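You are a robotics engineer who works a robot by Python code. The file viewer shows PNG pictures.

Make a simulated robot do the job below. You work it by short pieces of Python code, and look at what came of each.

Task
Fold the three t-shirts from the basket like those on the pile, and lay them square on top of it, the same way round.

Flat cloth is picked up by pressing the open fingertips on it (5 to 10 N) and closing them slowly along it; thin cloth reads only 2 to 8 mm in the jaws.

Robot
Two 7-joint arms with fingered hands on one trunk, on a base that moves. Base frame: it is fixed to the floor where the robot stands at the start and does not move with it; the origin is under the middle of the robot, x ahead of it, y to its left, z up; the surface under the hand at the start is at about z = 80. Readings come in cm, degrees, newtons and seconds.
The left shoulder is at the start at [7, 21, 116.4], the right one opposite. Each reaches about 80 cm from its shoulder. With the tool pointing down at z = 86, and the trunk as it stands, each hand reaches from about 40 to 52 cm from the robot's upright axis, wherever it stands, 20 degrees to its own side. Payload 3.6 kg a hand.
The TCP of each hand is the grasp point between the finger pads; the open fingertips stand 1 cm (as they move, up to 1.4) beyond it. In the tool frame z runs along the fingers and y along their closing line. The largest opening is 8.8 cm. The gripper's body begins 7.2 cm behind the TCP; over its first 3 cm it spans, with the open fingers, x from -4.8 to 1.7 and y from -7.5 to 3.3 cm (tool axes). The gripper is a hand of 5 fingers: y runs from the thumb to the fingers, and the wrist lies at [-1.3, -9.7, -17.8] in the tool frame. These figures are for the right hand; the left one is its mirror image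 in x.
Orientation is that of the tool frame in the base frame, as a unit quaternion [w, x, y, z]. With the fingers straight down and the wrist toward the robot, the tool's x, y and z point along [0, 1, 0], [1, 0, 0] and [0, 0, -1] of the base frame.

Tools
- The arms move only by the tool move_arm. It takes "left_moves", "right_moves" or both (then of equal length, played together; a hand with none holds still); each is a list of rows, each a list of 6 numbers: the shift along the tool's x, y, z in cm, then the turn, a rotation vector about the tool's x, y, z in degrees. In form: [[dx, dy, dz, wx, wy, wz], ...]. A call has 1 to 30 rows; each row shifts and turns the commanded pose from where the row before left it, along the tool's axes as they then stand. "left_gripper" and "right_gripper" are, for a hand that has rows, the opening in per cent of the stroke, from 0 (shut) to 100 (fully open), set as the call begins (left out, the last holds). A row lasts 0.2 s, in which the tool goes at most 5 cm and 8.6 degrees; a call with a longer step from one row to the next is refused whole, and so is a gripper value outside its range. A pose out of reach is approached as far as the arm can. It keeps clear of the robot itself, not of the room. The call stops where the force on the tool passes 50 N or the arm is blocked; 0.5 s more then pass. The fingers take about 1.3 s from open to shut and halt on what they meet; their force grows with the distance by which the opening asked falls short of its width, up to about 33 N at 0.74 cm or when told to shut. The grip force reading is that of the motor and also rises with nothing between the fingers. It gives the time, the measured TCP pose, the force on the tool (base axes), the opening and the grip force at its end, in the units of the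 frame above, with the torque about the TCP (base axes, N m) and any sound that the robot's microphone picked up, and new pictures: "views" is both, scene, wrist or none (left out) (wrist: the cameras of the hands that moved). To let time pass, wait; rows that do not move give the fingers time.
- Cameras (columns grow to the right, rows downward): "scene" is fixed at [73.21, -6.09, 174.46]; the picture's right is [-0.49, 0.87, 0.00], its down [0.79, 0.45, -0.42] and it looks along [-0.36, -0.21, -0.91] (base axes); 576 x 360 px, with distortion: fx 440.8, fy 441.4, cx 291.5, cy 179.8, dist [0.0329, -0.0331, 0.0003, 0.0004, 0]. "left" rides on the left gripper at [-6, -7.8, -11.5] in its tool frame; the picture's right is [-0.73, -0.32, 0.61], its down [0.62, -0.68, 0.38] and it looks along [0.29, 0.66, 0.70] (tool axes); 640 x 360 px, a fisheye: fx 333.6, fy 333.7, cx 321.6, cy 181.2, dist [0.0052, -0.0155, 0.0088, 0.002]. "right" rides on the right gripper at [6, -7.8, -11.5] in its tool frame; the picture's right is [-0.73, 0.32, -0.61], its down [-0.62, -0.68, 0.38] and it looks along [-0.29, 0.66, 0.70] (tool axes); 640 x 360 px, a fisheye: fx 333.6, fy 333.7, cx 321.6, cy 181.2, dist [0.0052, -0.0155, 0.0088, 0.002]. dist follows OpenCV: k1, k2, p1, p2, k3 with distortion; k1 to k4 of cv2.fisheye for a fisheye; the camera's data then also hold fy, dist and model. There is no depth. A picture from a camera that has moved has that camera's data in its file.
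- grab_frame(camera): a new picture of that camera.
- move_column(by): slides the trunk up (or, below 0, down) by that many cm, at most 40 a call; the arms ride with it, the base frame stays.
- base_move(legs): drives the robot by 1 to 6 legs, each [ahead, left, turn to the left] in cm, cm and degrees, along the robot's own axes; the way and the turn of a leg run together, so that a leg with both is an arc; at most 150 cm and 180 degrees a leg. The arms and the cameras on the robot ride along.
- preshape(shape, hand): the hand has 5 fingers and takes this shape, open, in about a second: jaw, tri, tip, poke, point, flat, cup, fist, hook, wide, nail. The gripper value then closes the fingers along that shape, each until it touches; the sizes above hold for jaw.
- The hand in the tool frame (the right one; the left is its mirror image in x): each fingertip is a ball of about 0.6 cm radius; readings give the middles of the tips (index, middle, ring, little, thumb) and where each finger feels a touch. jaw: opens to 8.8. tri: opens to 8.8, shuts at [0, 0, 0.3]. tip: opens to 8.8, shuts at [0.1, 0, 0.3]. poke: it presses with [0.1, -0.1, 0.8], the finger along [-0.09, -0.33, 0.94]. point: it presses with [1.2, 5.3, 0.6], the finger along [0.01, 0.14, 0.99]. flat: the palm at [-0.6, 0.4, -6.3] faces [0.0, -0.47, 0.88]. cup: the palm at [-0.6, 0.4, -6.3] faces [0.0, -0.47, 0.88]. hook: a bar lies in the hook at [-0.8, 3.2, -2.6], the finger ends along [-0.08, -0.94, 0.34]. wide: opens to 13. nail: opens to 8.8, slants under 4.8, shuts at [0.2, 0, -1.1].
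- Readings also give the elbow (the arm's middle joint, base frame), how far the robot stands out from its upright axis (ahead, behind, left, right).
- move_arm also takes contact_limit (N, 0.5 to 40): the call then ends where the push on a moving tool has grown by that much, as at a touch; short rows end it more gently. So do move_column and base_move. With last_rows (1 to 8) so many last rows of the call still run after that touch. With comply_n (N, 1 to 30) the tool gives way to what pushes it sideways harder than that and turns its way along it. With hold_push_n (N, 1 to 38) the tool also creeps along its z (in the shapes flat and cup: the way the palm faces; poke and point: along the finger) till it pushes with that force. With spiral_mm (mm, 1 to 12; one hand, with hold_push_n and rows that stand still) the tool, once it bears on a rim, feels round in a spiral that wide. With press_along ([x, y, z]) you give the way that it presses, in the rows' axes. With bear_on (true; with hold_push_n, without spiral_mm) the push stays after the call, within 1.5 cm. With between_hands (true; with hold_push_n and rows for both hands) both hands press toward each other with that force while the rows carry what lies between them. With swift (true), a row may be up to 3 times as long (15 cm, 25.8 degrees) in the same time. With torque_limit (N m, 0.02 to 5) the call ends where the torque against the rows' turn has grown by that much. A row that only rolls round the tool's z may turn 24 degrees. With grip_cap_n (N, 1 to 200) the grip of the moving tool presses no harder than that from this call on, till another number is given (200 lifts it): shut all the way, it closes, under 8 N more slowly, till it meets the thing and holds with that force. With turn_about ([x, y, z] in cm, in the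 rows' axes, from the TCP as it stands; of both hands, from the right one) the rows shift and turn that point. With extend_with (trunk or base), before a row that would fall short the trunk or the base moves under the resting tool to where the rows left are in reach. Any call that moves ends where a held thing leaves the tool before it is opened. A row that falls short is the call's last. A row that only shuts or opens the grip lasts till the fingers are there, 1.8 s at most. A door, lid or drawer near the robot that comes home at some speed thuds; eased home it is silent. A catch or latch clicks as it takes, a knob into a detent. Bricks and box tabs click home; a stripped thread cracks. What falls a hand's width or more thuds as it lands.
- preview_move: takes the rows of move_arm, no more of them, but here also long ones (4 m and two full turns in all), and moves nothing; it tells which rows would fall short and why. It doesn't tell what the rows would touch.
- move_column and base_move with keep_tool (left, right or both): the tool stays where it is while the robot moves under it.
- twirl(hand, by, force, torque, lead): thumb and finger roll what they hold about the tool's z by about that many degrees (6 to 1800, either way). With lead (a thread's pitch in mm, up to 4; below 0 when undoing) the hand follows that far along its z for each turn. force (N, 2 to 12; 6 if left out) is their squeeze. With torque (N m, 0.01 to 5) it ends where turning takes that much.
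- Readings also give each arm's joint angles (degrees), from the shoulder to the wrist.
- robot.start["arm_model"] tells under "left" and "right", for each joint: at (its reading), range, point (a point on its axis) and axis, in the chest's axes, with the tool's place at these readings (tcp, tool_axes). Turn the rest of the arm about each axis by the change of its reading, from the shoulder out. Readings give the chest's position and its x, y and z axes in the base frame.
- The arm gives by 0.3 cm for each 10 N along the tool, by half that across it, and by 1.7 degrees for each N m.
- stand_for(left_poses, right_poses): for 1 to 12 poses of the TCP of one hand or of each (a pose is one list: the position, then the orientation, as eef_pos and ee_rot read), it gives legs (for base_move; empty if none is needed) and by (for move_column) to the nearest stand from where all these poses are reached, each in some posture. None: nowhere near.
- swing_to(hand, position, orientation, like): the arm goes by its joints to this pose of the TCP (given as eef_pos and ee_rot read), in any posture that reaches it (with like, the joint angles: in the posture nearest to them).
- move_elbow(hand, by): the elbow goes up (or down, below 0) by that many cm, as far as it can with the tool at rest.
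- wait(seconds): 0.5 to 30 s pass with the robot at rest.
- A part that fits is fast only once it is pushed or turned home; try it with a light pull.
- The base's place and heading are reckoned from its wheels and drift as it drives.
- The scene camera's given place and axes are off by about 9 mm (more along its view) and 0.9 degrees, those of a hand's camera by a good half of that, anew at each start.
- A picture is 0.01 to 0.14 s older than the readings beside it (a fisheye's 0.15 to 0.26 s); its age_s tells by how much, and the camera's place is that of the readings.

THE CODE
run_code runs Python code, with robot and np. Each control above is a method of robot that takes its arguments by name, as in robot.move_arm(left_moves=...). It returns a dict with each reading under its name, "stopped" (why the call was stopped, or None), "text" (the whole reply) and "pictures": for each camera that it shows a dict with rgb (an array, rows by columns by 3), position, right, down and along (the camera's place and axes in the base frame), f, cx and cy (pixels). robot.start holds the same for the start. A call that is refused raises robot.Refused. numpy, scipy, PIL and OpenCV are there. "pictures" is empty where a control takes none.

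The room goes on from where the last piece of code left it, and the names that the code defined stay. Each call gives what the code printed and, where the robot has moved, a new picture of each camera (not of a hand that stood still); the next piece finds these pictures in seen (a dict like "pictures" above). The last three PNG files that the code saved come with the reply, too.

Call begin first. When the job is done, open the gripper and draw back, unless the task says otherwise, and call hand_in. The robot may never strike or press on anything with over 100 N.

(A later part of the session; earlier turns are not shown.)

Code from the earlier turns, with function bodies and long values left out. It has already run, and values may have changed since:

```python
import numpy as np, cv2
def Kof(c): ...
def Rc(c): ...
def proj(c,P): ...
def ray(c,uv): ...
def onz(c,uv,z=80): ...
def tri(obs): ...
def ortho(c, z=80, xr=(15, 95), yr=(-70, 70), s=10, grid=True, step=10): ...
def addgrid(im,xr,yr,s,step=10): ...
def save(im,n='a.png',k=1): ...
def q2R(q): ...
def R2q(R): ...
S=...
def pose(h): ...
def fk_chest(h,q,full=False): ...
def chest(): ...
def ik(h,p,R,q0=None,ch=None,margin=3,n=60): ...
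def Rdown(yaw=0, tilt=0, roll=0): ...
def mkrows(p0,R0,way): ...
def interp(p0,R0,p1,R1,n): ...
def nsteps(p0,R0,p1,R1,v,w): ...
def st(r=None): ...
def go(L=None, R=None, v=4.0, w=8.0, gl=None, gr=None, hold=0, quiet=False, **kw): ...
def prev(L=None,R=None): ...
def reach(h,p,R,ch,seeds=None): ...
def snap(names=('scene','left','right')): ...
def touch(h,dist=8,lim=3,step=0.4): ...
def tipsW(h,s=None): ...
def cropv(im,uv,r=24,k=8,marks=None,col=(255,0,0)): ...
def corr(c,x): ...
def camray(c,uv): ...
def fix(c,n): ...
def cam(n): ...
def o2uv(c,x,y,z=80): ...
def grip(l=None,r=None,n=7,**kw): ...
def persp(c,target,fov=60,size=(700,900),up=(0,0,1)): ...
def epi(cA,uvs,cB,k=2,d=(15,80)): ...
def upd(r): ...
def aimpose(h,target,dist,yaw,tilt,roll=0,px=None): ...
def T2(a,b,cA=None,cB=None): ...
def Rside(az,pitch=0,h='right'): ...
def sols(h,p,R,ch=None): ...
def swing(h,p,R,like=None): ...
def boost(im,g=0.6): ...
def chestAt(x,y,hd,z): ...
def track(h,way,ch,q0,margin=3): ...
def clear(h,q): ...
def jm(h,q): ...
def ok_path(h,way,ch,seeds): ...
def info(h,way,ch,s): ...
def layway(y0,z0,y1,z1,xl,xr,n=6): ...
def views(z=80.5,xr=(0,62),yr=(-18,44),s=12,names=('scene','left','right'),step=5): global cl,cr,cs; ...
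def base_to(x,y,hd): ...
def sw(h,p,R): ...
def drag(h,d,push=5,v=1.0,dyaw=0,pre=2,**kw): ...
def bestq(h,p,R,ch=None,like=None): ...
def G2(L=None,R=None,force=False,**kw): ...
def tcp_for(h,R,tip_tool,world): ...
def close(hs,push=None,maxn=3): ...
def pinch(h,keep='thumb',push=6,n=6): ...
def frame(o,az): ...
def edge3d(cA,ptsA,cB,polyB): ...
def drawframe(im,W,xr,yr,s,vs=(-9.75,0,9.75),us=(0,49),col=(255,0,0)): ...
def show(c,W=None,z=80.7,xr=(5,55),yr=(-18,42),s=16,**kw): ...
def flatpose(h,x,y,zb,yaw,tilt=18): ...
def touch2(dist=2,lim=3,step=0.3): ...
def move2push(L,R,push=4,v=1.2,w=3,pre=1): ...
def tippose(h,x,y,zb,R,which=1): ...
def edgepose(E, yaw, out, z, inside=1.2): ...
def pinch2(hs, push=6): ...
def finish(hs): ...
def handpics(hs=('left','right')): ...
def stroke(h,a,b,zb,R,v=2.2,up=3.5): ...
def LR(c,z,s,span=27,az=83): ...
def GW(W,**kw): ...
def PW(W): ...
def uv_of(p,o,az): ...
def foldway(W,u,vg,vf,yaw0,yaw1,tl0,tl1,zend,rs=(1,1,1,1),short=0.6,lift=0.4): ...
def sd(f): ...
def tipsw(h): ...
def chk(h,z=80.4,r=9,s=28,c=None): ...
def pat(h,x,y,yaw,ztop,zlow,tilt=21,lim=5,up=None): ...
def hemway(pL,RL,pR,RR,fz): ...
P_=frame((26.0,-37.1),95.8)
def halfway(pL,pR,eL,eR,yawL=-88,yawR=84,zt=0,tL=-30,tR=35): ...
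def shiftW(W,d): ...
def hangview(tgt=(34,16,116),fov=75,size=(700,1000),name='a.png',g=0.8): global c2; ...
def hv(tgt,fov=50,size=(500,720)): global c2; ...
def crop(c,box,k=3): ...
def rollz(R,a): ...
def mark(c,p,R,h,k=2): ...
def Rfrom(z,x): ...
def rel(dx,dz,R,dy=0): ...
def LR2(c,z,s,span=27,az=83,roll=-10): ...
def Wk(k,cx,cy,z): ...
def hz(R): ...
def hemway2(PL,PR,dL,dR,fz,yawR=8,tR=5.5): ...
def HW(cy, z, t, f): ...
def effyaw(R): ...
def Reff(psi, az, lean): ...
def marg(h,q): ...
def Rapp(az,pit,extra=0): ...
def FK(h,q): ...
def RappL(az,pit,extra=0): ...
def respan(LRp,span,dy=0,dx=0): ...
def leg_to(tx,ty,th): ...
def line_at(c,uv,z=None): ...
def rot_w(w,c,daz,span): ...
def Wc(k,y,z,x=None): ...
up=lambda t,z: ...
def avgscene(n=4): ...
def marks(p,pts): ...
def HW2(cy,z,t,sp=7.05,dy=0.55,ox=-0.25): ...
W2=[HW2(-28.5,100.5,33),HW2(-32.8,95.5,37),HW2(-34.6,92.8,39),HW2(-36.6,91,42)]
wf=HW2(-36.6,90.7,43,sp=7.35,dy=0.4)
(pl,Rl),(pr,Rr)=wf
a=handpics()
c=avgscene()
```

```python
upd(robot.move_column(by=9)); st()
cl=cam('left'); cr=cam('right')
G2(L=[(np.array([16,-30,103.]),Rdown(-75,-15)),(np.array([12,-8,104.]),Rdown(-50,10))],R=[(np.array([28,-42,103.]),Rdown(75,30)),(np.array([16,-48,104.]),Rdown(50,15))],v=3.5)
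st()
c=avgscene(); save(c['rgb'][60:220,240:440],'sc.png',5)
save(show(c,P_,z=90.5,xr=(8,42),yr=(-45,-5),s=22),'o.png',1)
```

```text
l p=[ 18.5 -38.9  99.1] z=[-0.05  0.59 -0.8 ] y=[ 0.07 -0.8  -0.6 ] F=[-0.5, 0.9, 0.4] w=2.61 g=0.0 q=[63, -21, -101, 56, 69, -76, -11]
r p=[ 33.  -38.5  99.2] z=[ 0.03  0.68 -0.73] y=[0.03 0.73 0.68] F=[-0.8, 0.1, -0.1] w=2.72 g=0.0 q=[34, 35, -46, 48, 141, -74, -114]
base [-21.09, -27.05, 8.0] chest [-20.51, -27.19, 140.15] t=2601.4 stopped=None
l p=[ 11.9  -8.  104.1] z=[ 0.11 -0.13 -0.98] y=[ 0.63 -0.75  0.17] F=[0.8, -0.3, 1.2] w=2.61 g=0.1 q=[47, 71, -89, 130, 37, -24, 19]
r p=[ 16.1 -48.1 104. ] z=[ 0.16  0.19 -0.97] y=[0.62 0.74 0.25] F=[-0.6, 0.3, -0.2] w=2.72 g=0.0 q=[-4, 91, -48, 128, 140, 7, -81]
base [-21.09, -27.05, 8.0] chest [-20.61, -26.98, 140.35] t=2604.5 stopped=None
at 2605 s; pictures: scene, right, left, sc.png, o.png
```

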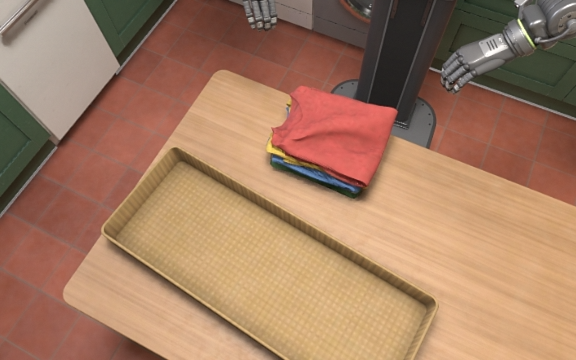

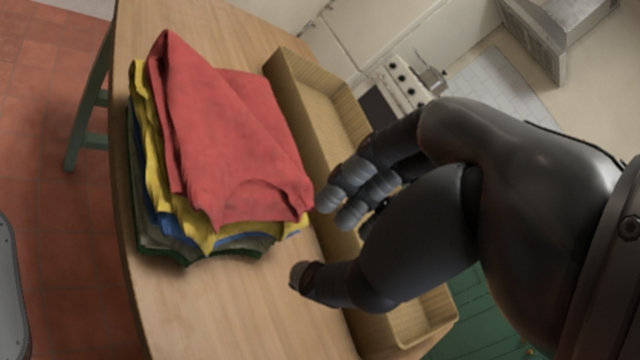

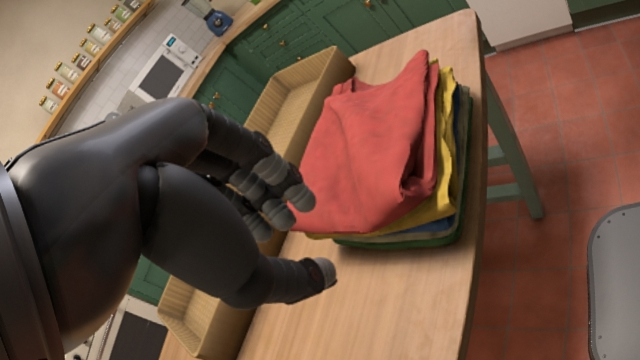

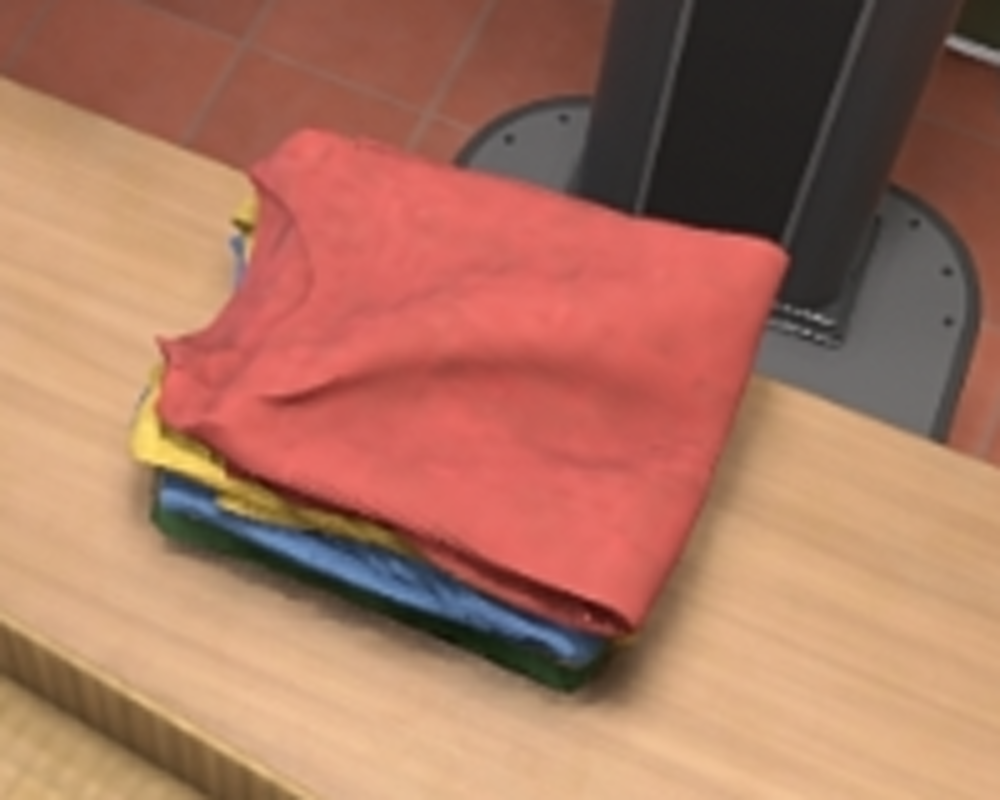

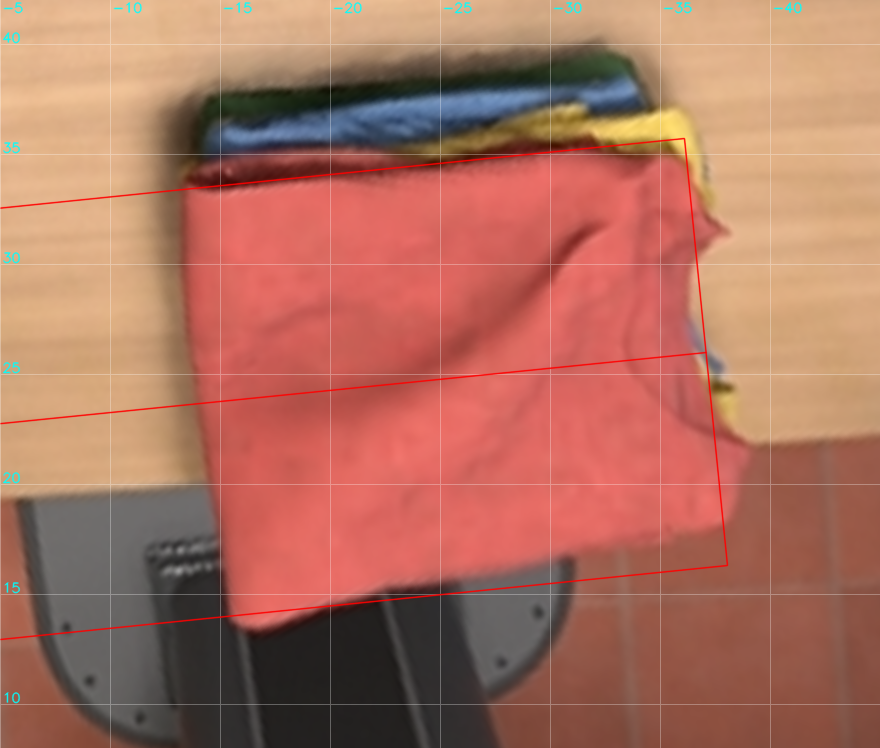

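```python
cl=cam('left'); cr=cam('right')
pa=persp(cl,(22,-24,87),fov=50,size=(850,750)); pb=persp(cr,(23,-28,87),fov=50,size=(850,750))
save(np.hstack([boost(pa['rgb'],.8),boost(pb['rgb'],.8)]),'c.png',1)
```

```text
at 2605 s; pictures: c.png
```

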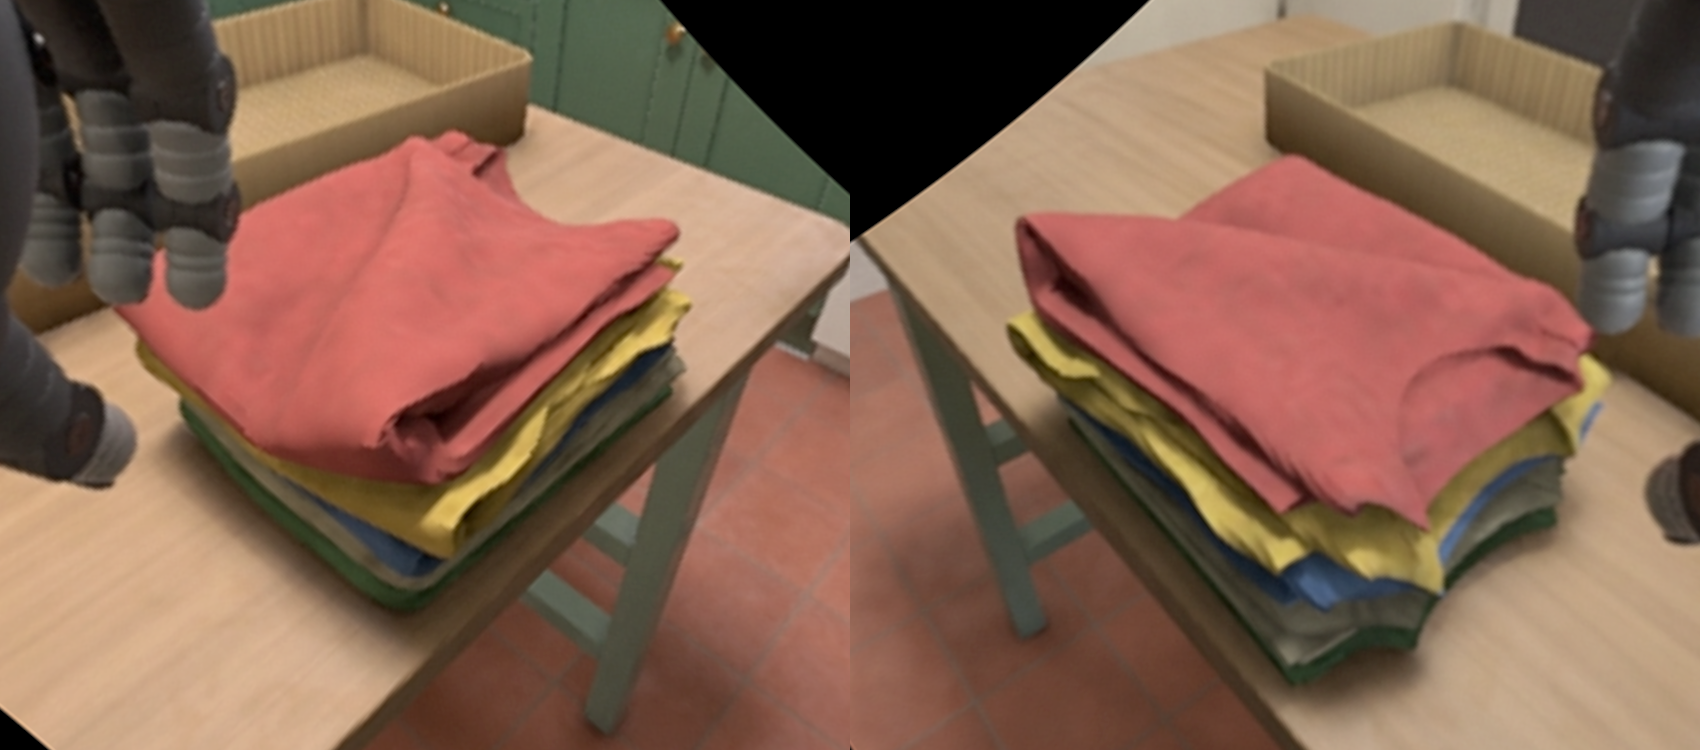

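```python
base_to(-28,-34,0)
upd(robot.move_column(by=-9,keep_tool='both'))
upd(robot.preshape(shape='flat',hand='left')); st()
for x,y in [(17.5,-18.5),(24.5,-17.5),(31,-17),(28,-28),(21,-26)]:
    a=flatpose('left',x,y,96.5,0,24); b=flatpose('left',x,y,87.5,0,24)
    print((x,y),prev(L=[a,b]).split('\n')[0][:150])
print(S['left_gripper_width'], tipsw('left'))
```

```text
l p=[  7.3 -19.7 104.2] z=[ 0.1  -0.15 -0.98] y=[ 0.52 -0.83  0.18] F=[0.2, -0.3, -0.1] w=8.04 g=0.1 q=[59, 78, -86, 141, 54, -33, 14]
r p=[  6.  -60.1 104. ] z=[ 0.19  0.17 -0.97] y=[0.72 0.65 0.25] F=[-0.2, -0.1, 0.9] w=2.72 g=0.0 q=[7, 107, -50, 140, 142, 6, -71]
base [-27.5, -34.24, -0.2] chest [-27.48, -34.16, 131.58] t=2609.3 stopped=None
(17.5, -18.5) every row is in reach
(24.5, -17.5) every row is in reach
(31, -17) every row is in reach
(28, -28) every row is in reach
(21, -26) every row is in reach
8.04 [[ 10.39283227 -26.34334646 107.21153056]
 [ 12.33134353 -26.15600303 106.66173374]
 [ 13.47032622 -24.55071343 107.3159231 ]
 [ 13.93519184 -21.83133592 107.80956866]
 [  5.84819283 -24.92138648 108.69964418]]
at 2609 s; pictures: scene, right, left
```

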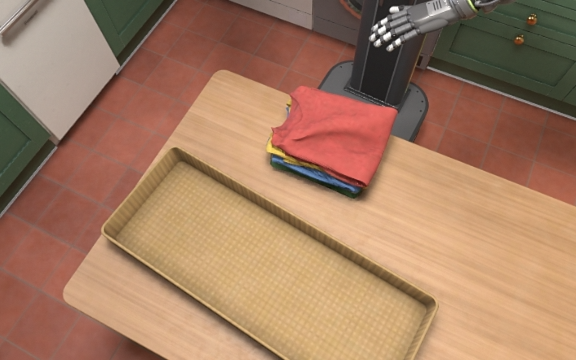

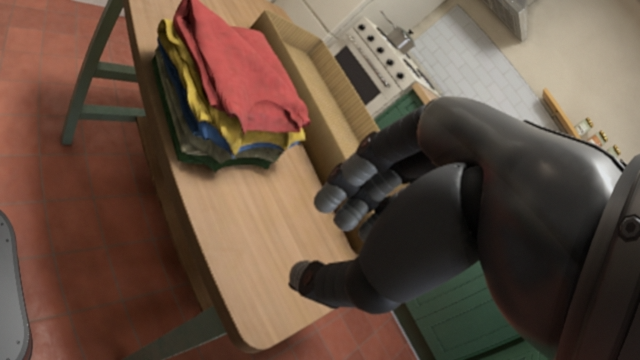

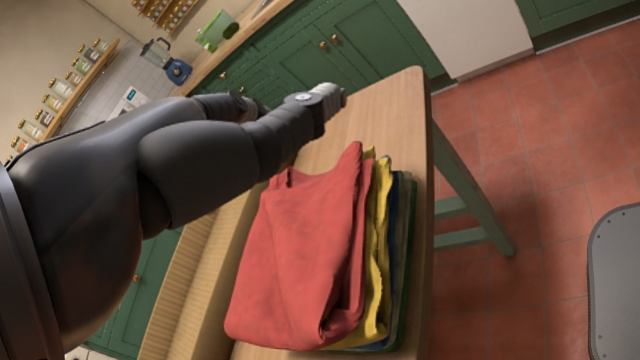

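```python
pat('left',18.0,-19,0,96.5,87.5,tilt=24,lim=4)
c=avgscene(); cr=cam('right')
pb=persp(cr,(23,-26,87),fov=36,size=(850,750))
save(boost(pb['rgb'],.8),'c.png',1)
```

```text
pat 18.0 -19 bottom z 87.58 [-0.1, -0.3, 1.7]
at 2618 s; pictures: scene, left, c.png
```

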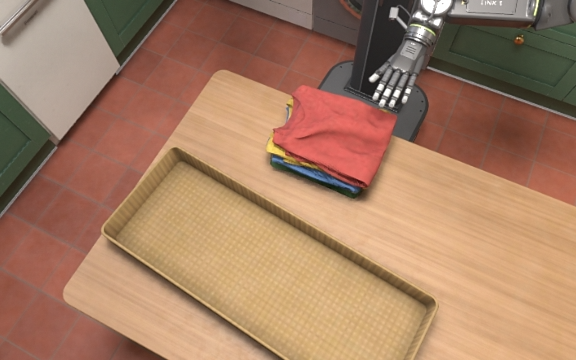

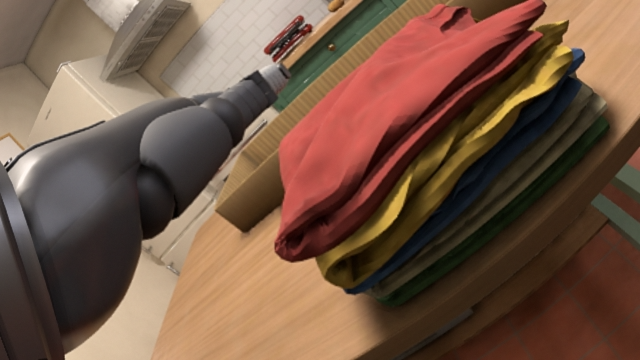

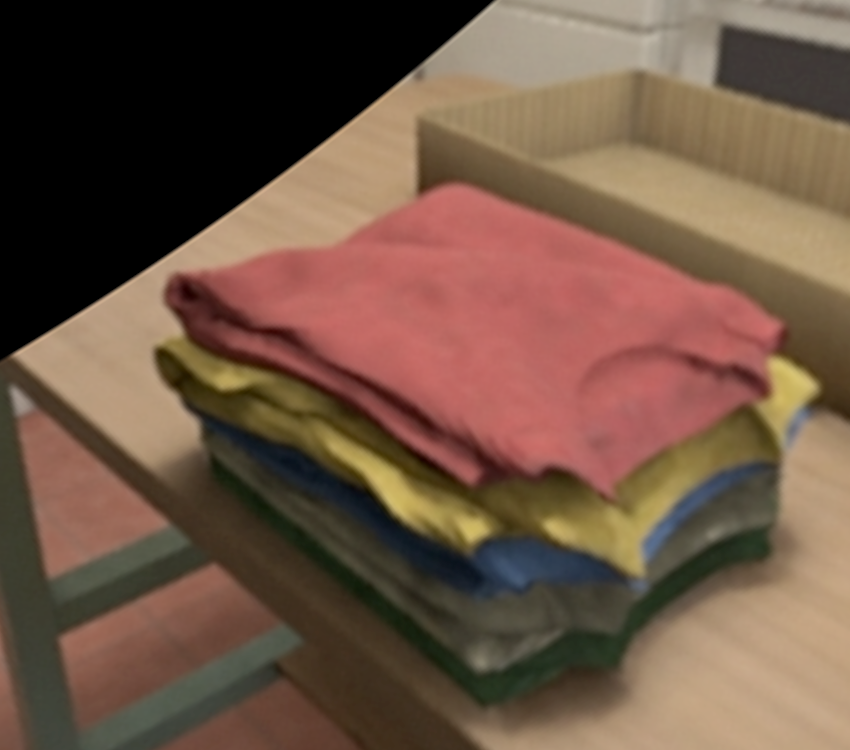

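```python
pat('left',21.5,-25,0,94.5,87.2,tilt=24,lim=4)
pat('left',24.5,-19,0,94.5,87.2,tilt=24,lim=4)
c=avgscene(); cr=cam('right')
pb=persp(cr,(23,-26,87),fov=36,size=(850,750))
save(boost(pb['rgb'],.8),'c.png',1)
```

```text
pat 21.5 -25 bottom z 87.85 [-0.2, -0.3, 3.5]
pat 24.5 -19 bottom z 87.22 [-0.3, -0.4, 3.3]
at 2631 s; pictures: scene, left, c.png
```

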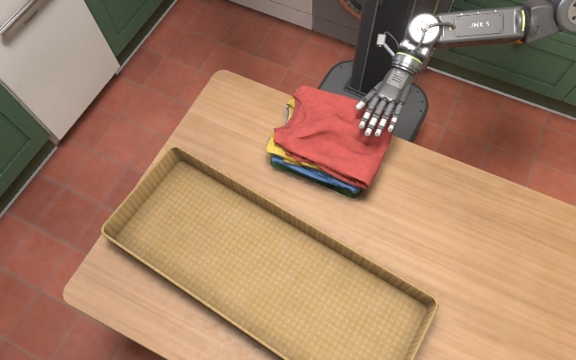

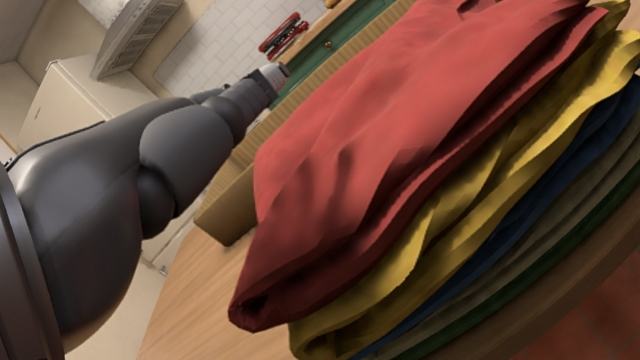

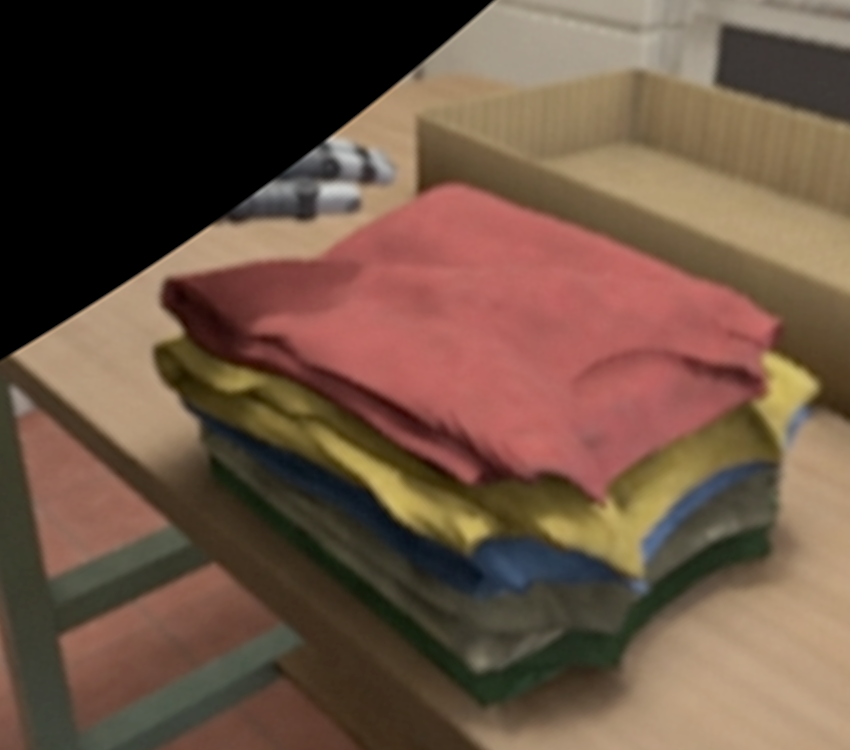

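```python
pat('left',31,-17.5,0,94.5,87.3,tilt=24,lim=4)
pat('left',30,-30,0,94.5,87.3,tilt=24,lim=4)
p,R=pose('left')
G2(L=[(p+[0,0,6],R),(np.array([9,-8,104.]),Rdown(-45,10))],v=3.5)
upd(robot.preshape(shape='jaw',hand='left'))
c=avgscene(); cr=cam('right'); cl=cam('left')
save(show(c,P_,z=90,xr=(8,42),yr=(-45,-5),s=22),'o.png',1)
pa=persp(cl,(22,-24,86),fov=44,size=(850,750)); pb=persp(cr,(23,-26,86),fov=36,size=(850,750))
save(np.hstack([boost(pa['rgb'],.8),boost(pb['rgb'],.8)]),'c.png',1)
save(c['rgb'][60:220,240:440],'sc.png',5)
```

```text
pat 31 -17.5 bottom z 87.45 [1.0, 0.3, 2.6]
pat 30 -30 bottom z 87.7 [0.0, 0.4, 3.6]
at 2647 s; pictures: scene, left, o.png, c.png, sc.png
```

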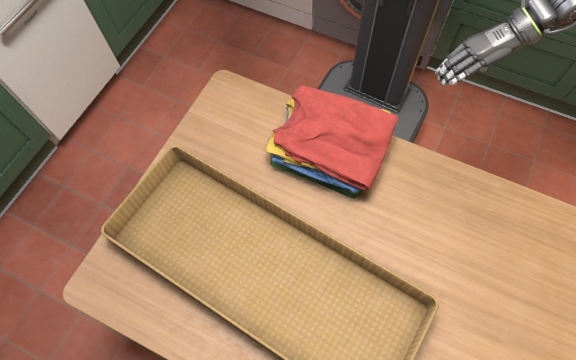

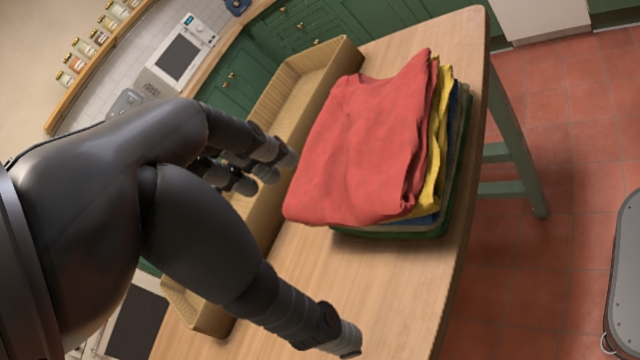

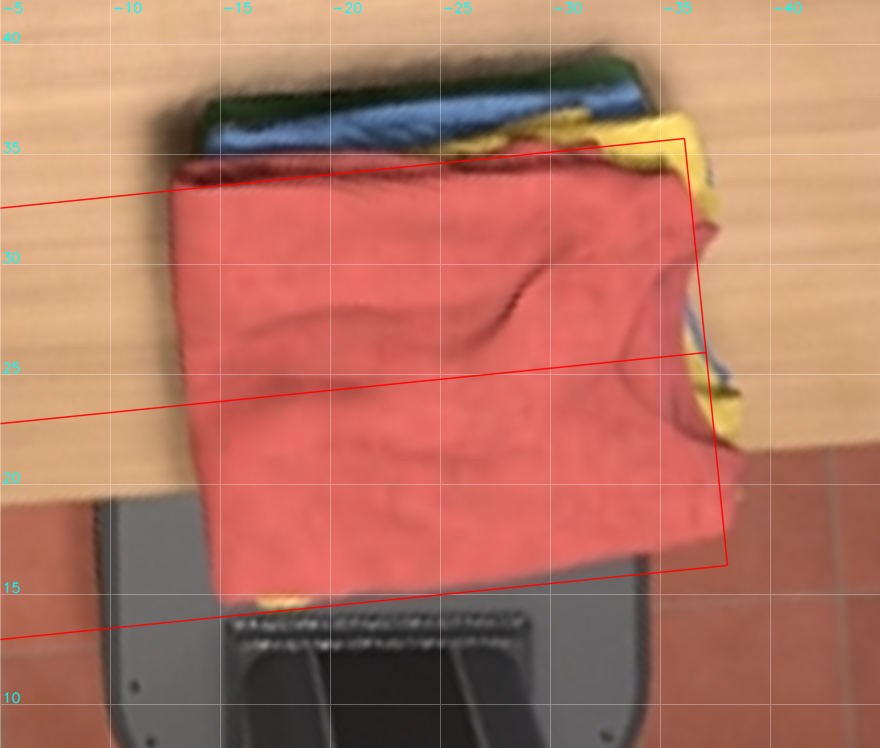

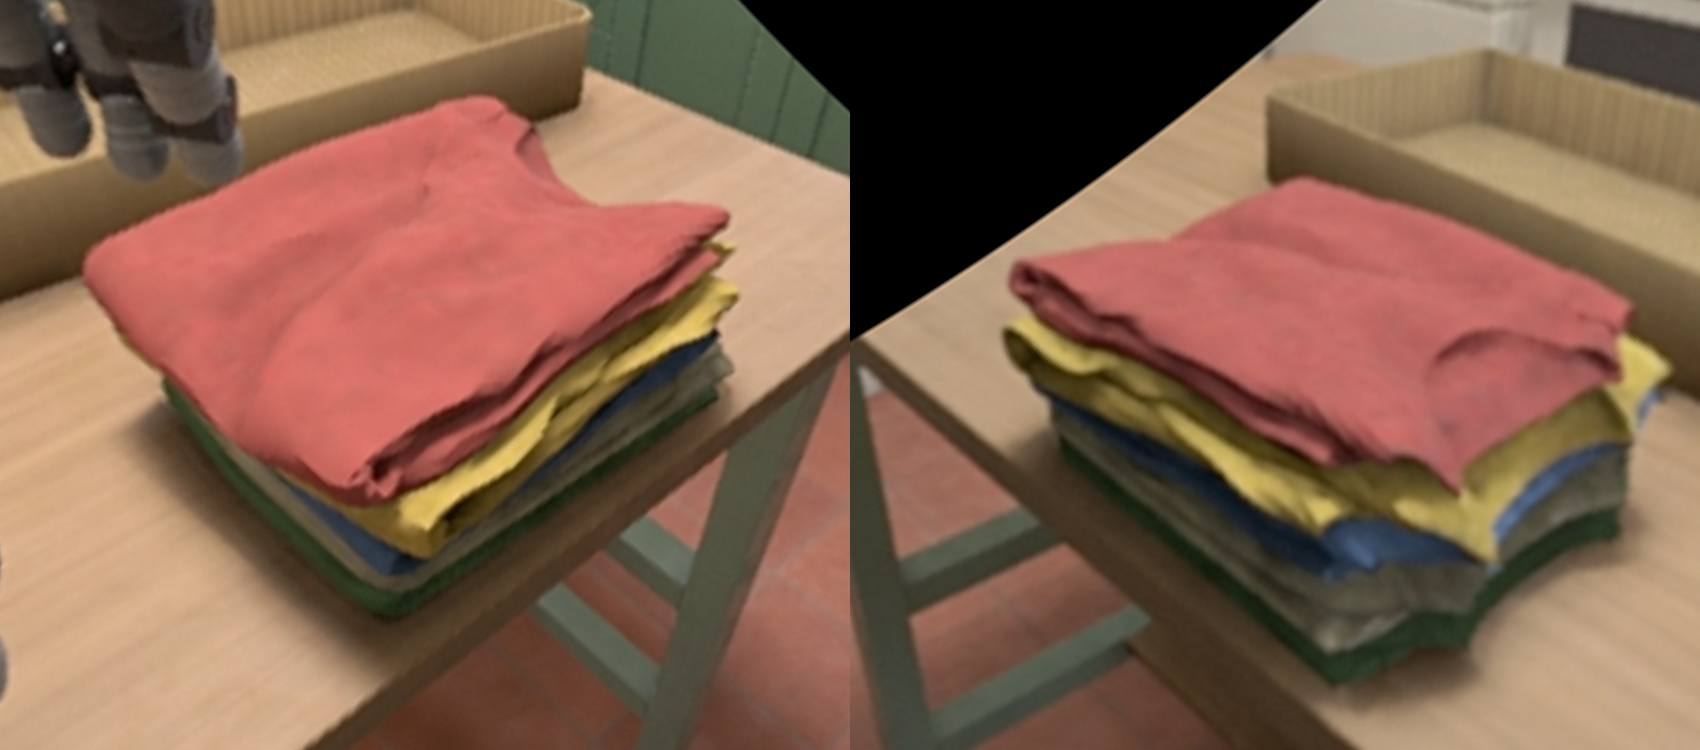

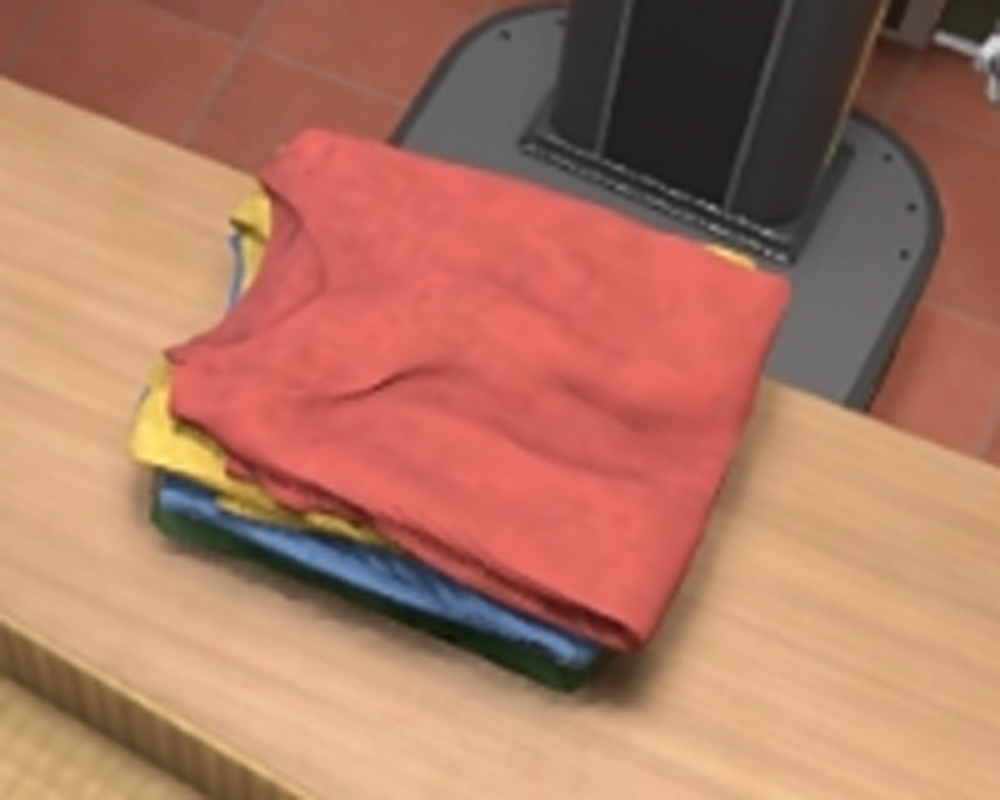

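```python
for nm,a,b in [('red near fold',(368,472),(162,272)),('red far fold',(88,262),(450,182)),('red near shoulder',(727,213),(528,452)),('red far collar tip',(545,160),(770,378)),('green near fold',(385,612),(212,455)),('green near shoulder',(718,398),(485,685)),('yellow near fold',(425,530),(155,332)),('yellow near shoulder',(738,293),(478,528))]:
    print(nm,end=' '); T2(a,b,pa,pb)
print(np.round(P_(22.4,-9.7,80),1),np.round(P_(22.4,9.7,80),1),np.round(P_(0,-9.7,80),1),np.round(P_(0,9.7,80),1))
```

```text
red near fold [ 15.1 -16.4  90.3] d=93.0 [array([3.8, 7.8]), array([ 4. , -4.6])]
red far fold [ 33.9 -14.3  89.6] d=96.9 [array([-0.1, -0.3]), array([-0.1,  0.2])]
red near shoulder [ 18.1 -38.5  90.5] d=100.0 [array([2.3, 5.4]), array([ 4.4, -6.2])]
red far collar tip [ 30.7 -38.9  88.4] d=101.4 [array([-2.6, -9.3]), array([-6.6, 10.9])]
green near fold [ 16.1 -17.6  80.2] d=83.6 [array([3.6, 6.7]), array([ 4.5, -4.2])]
green near shoulder [ 16.2 -38.6  80.5] d=90.7 [array([1.3, 2.1]), array([ 2.2, -2.4])]
yellow near fold [ 13.7 -17.7  87.9] d=90.7 [array([1.9, 3.5]), array([ 2.1, -2.1])]
yellow near shoulder [ 16.2 -37.9  87.5] d=96.7 [array([1.1, 2.1]), array([ 1.9, -2.3])]
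[ 14.1 -15.8  80. ] [ 33.4 -13.8  80. ] [ 16.3 -38.1  80. ] [ 35.7 -36.1  80. ]
at 2647 s; pictures: none, as the robot has not moved
```

```python
grip(l=100,r=100,n=5)
upd(robot.base_move(legs=[[-8,0,0]]))
c0=avgscene()
upd(robot.wait(seconds=5)); st()
c=avgscene(); cl=cam('left'); cr=cam('right')
d=np.abs(c['rgb'].astype(float)-c0['rgb'])[80:200,260:400].mean(); print('mean change over pile',round(d,2))
pa=persp(cl,(23,-25,85),fov=36,size=(800,650)); pb=persp(cr,(23,-26,85),fov=32,size=(800,650))
save(np.hstack([boost(pa['rgb'],.8),boost(pb['rgb'],.8)]),'c.png',1)
s0=robot.start['pictures']['scene']['rgb']
save(np.hstack([s0,c['rgb']]),'sc.png',1.5)
```

```text
l p=[  1.2  -7.6 104. ] z=[ 0.12 -0.13 -0.98] y=[ 0.7  -0.69  0.18] F=[0.0, -0.1, 0.2] w=8.43 g=0.1 q=[26, 97, -57, 134, 78, -17, -7]
r p=[ -1.9 -60.1 104. ] z=[ 0.19  0.17 -0.97] y=[0.71 0.65 0.25] F=[0.3, -0.1, 0.5] w=8.24 g=0.0 q=[7, 107, -50, 139, 142, 6, -71]
base [-35.74, -33.87, 0.0] chest [-35.5, -33.98, 131.3] t=2660.8 stopped=None
mean change over pile 0.51
at 2661 s; pictures: scene, right, left, c.png, sc.png
```

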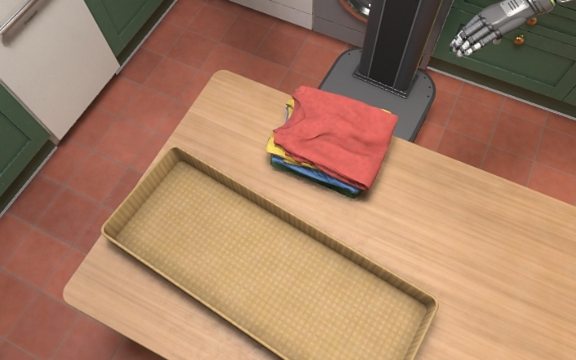

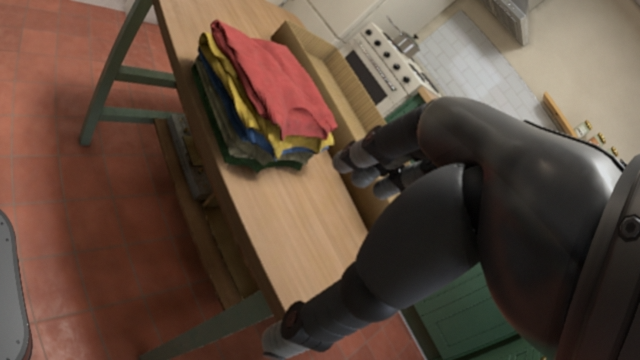

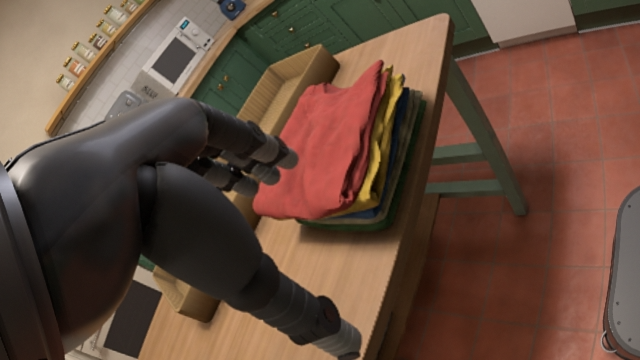

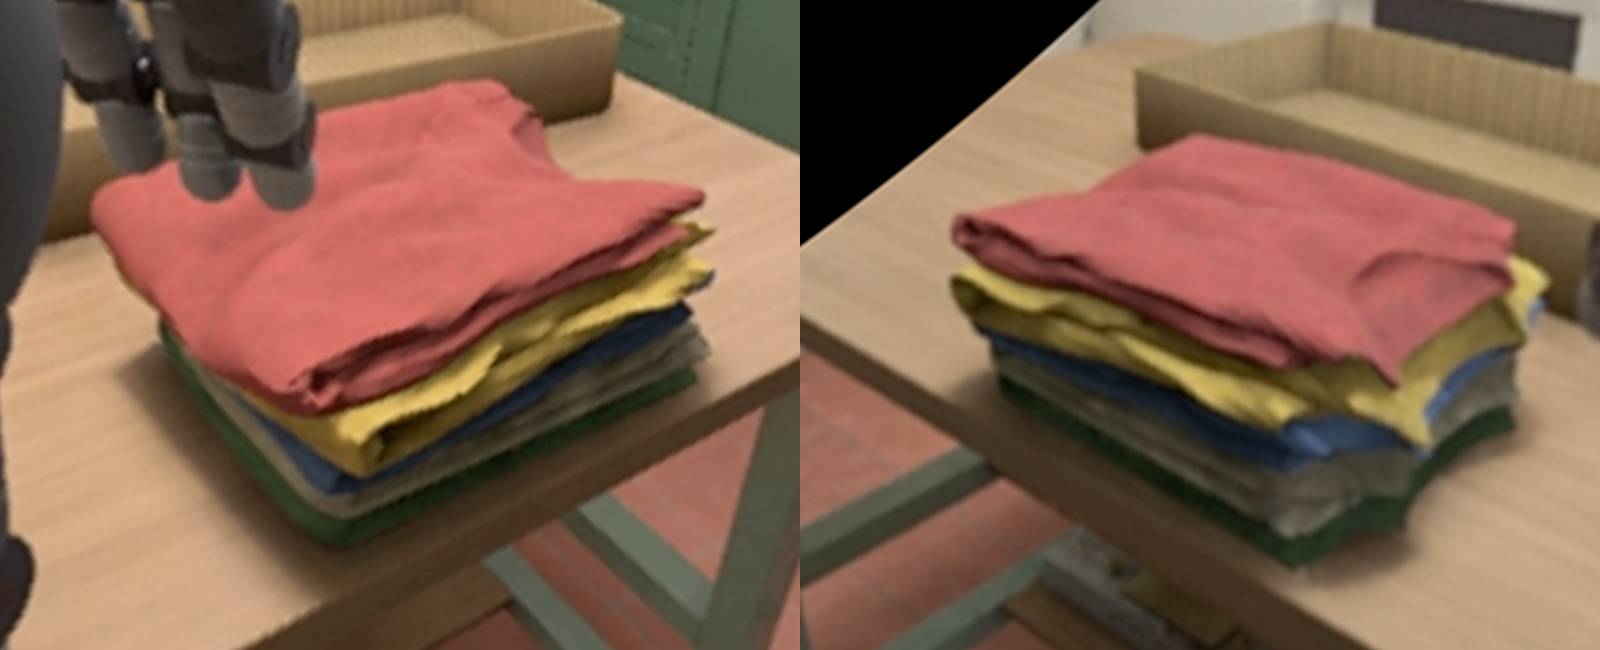

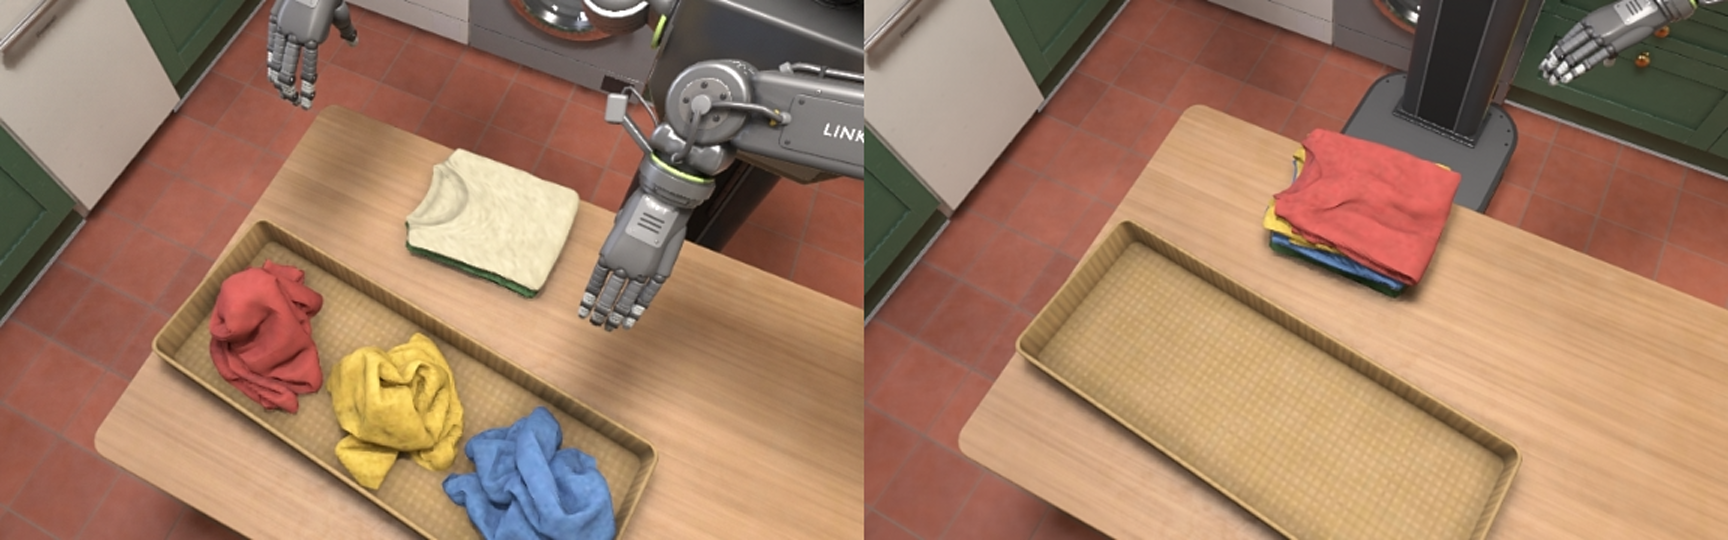

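Request:
hand_in()

```text
Handed in.
```

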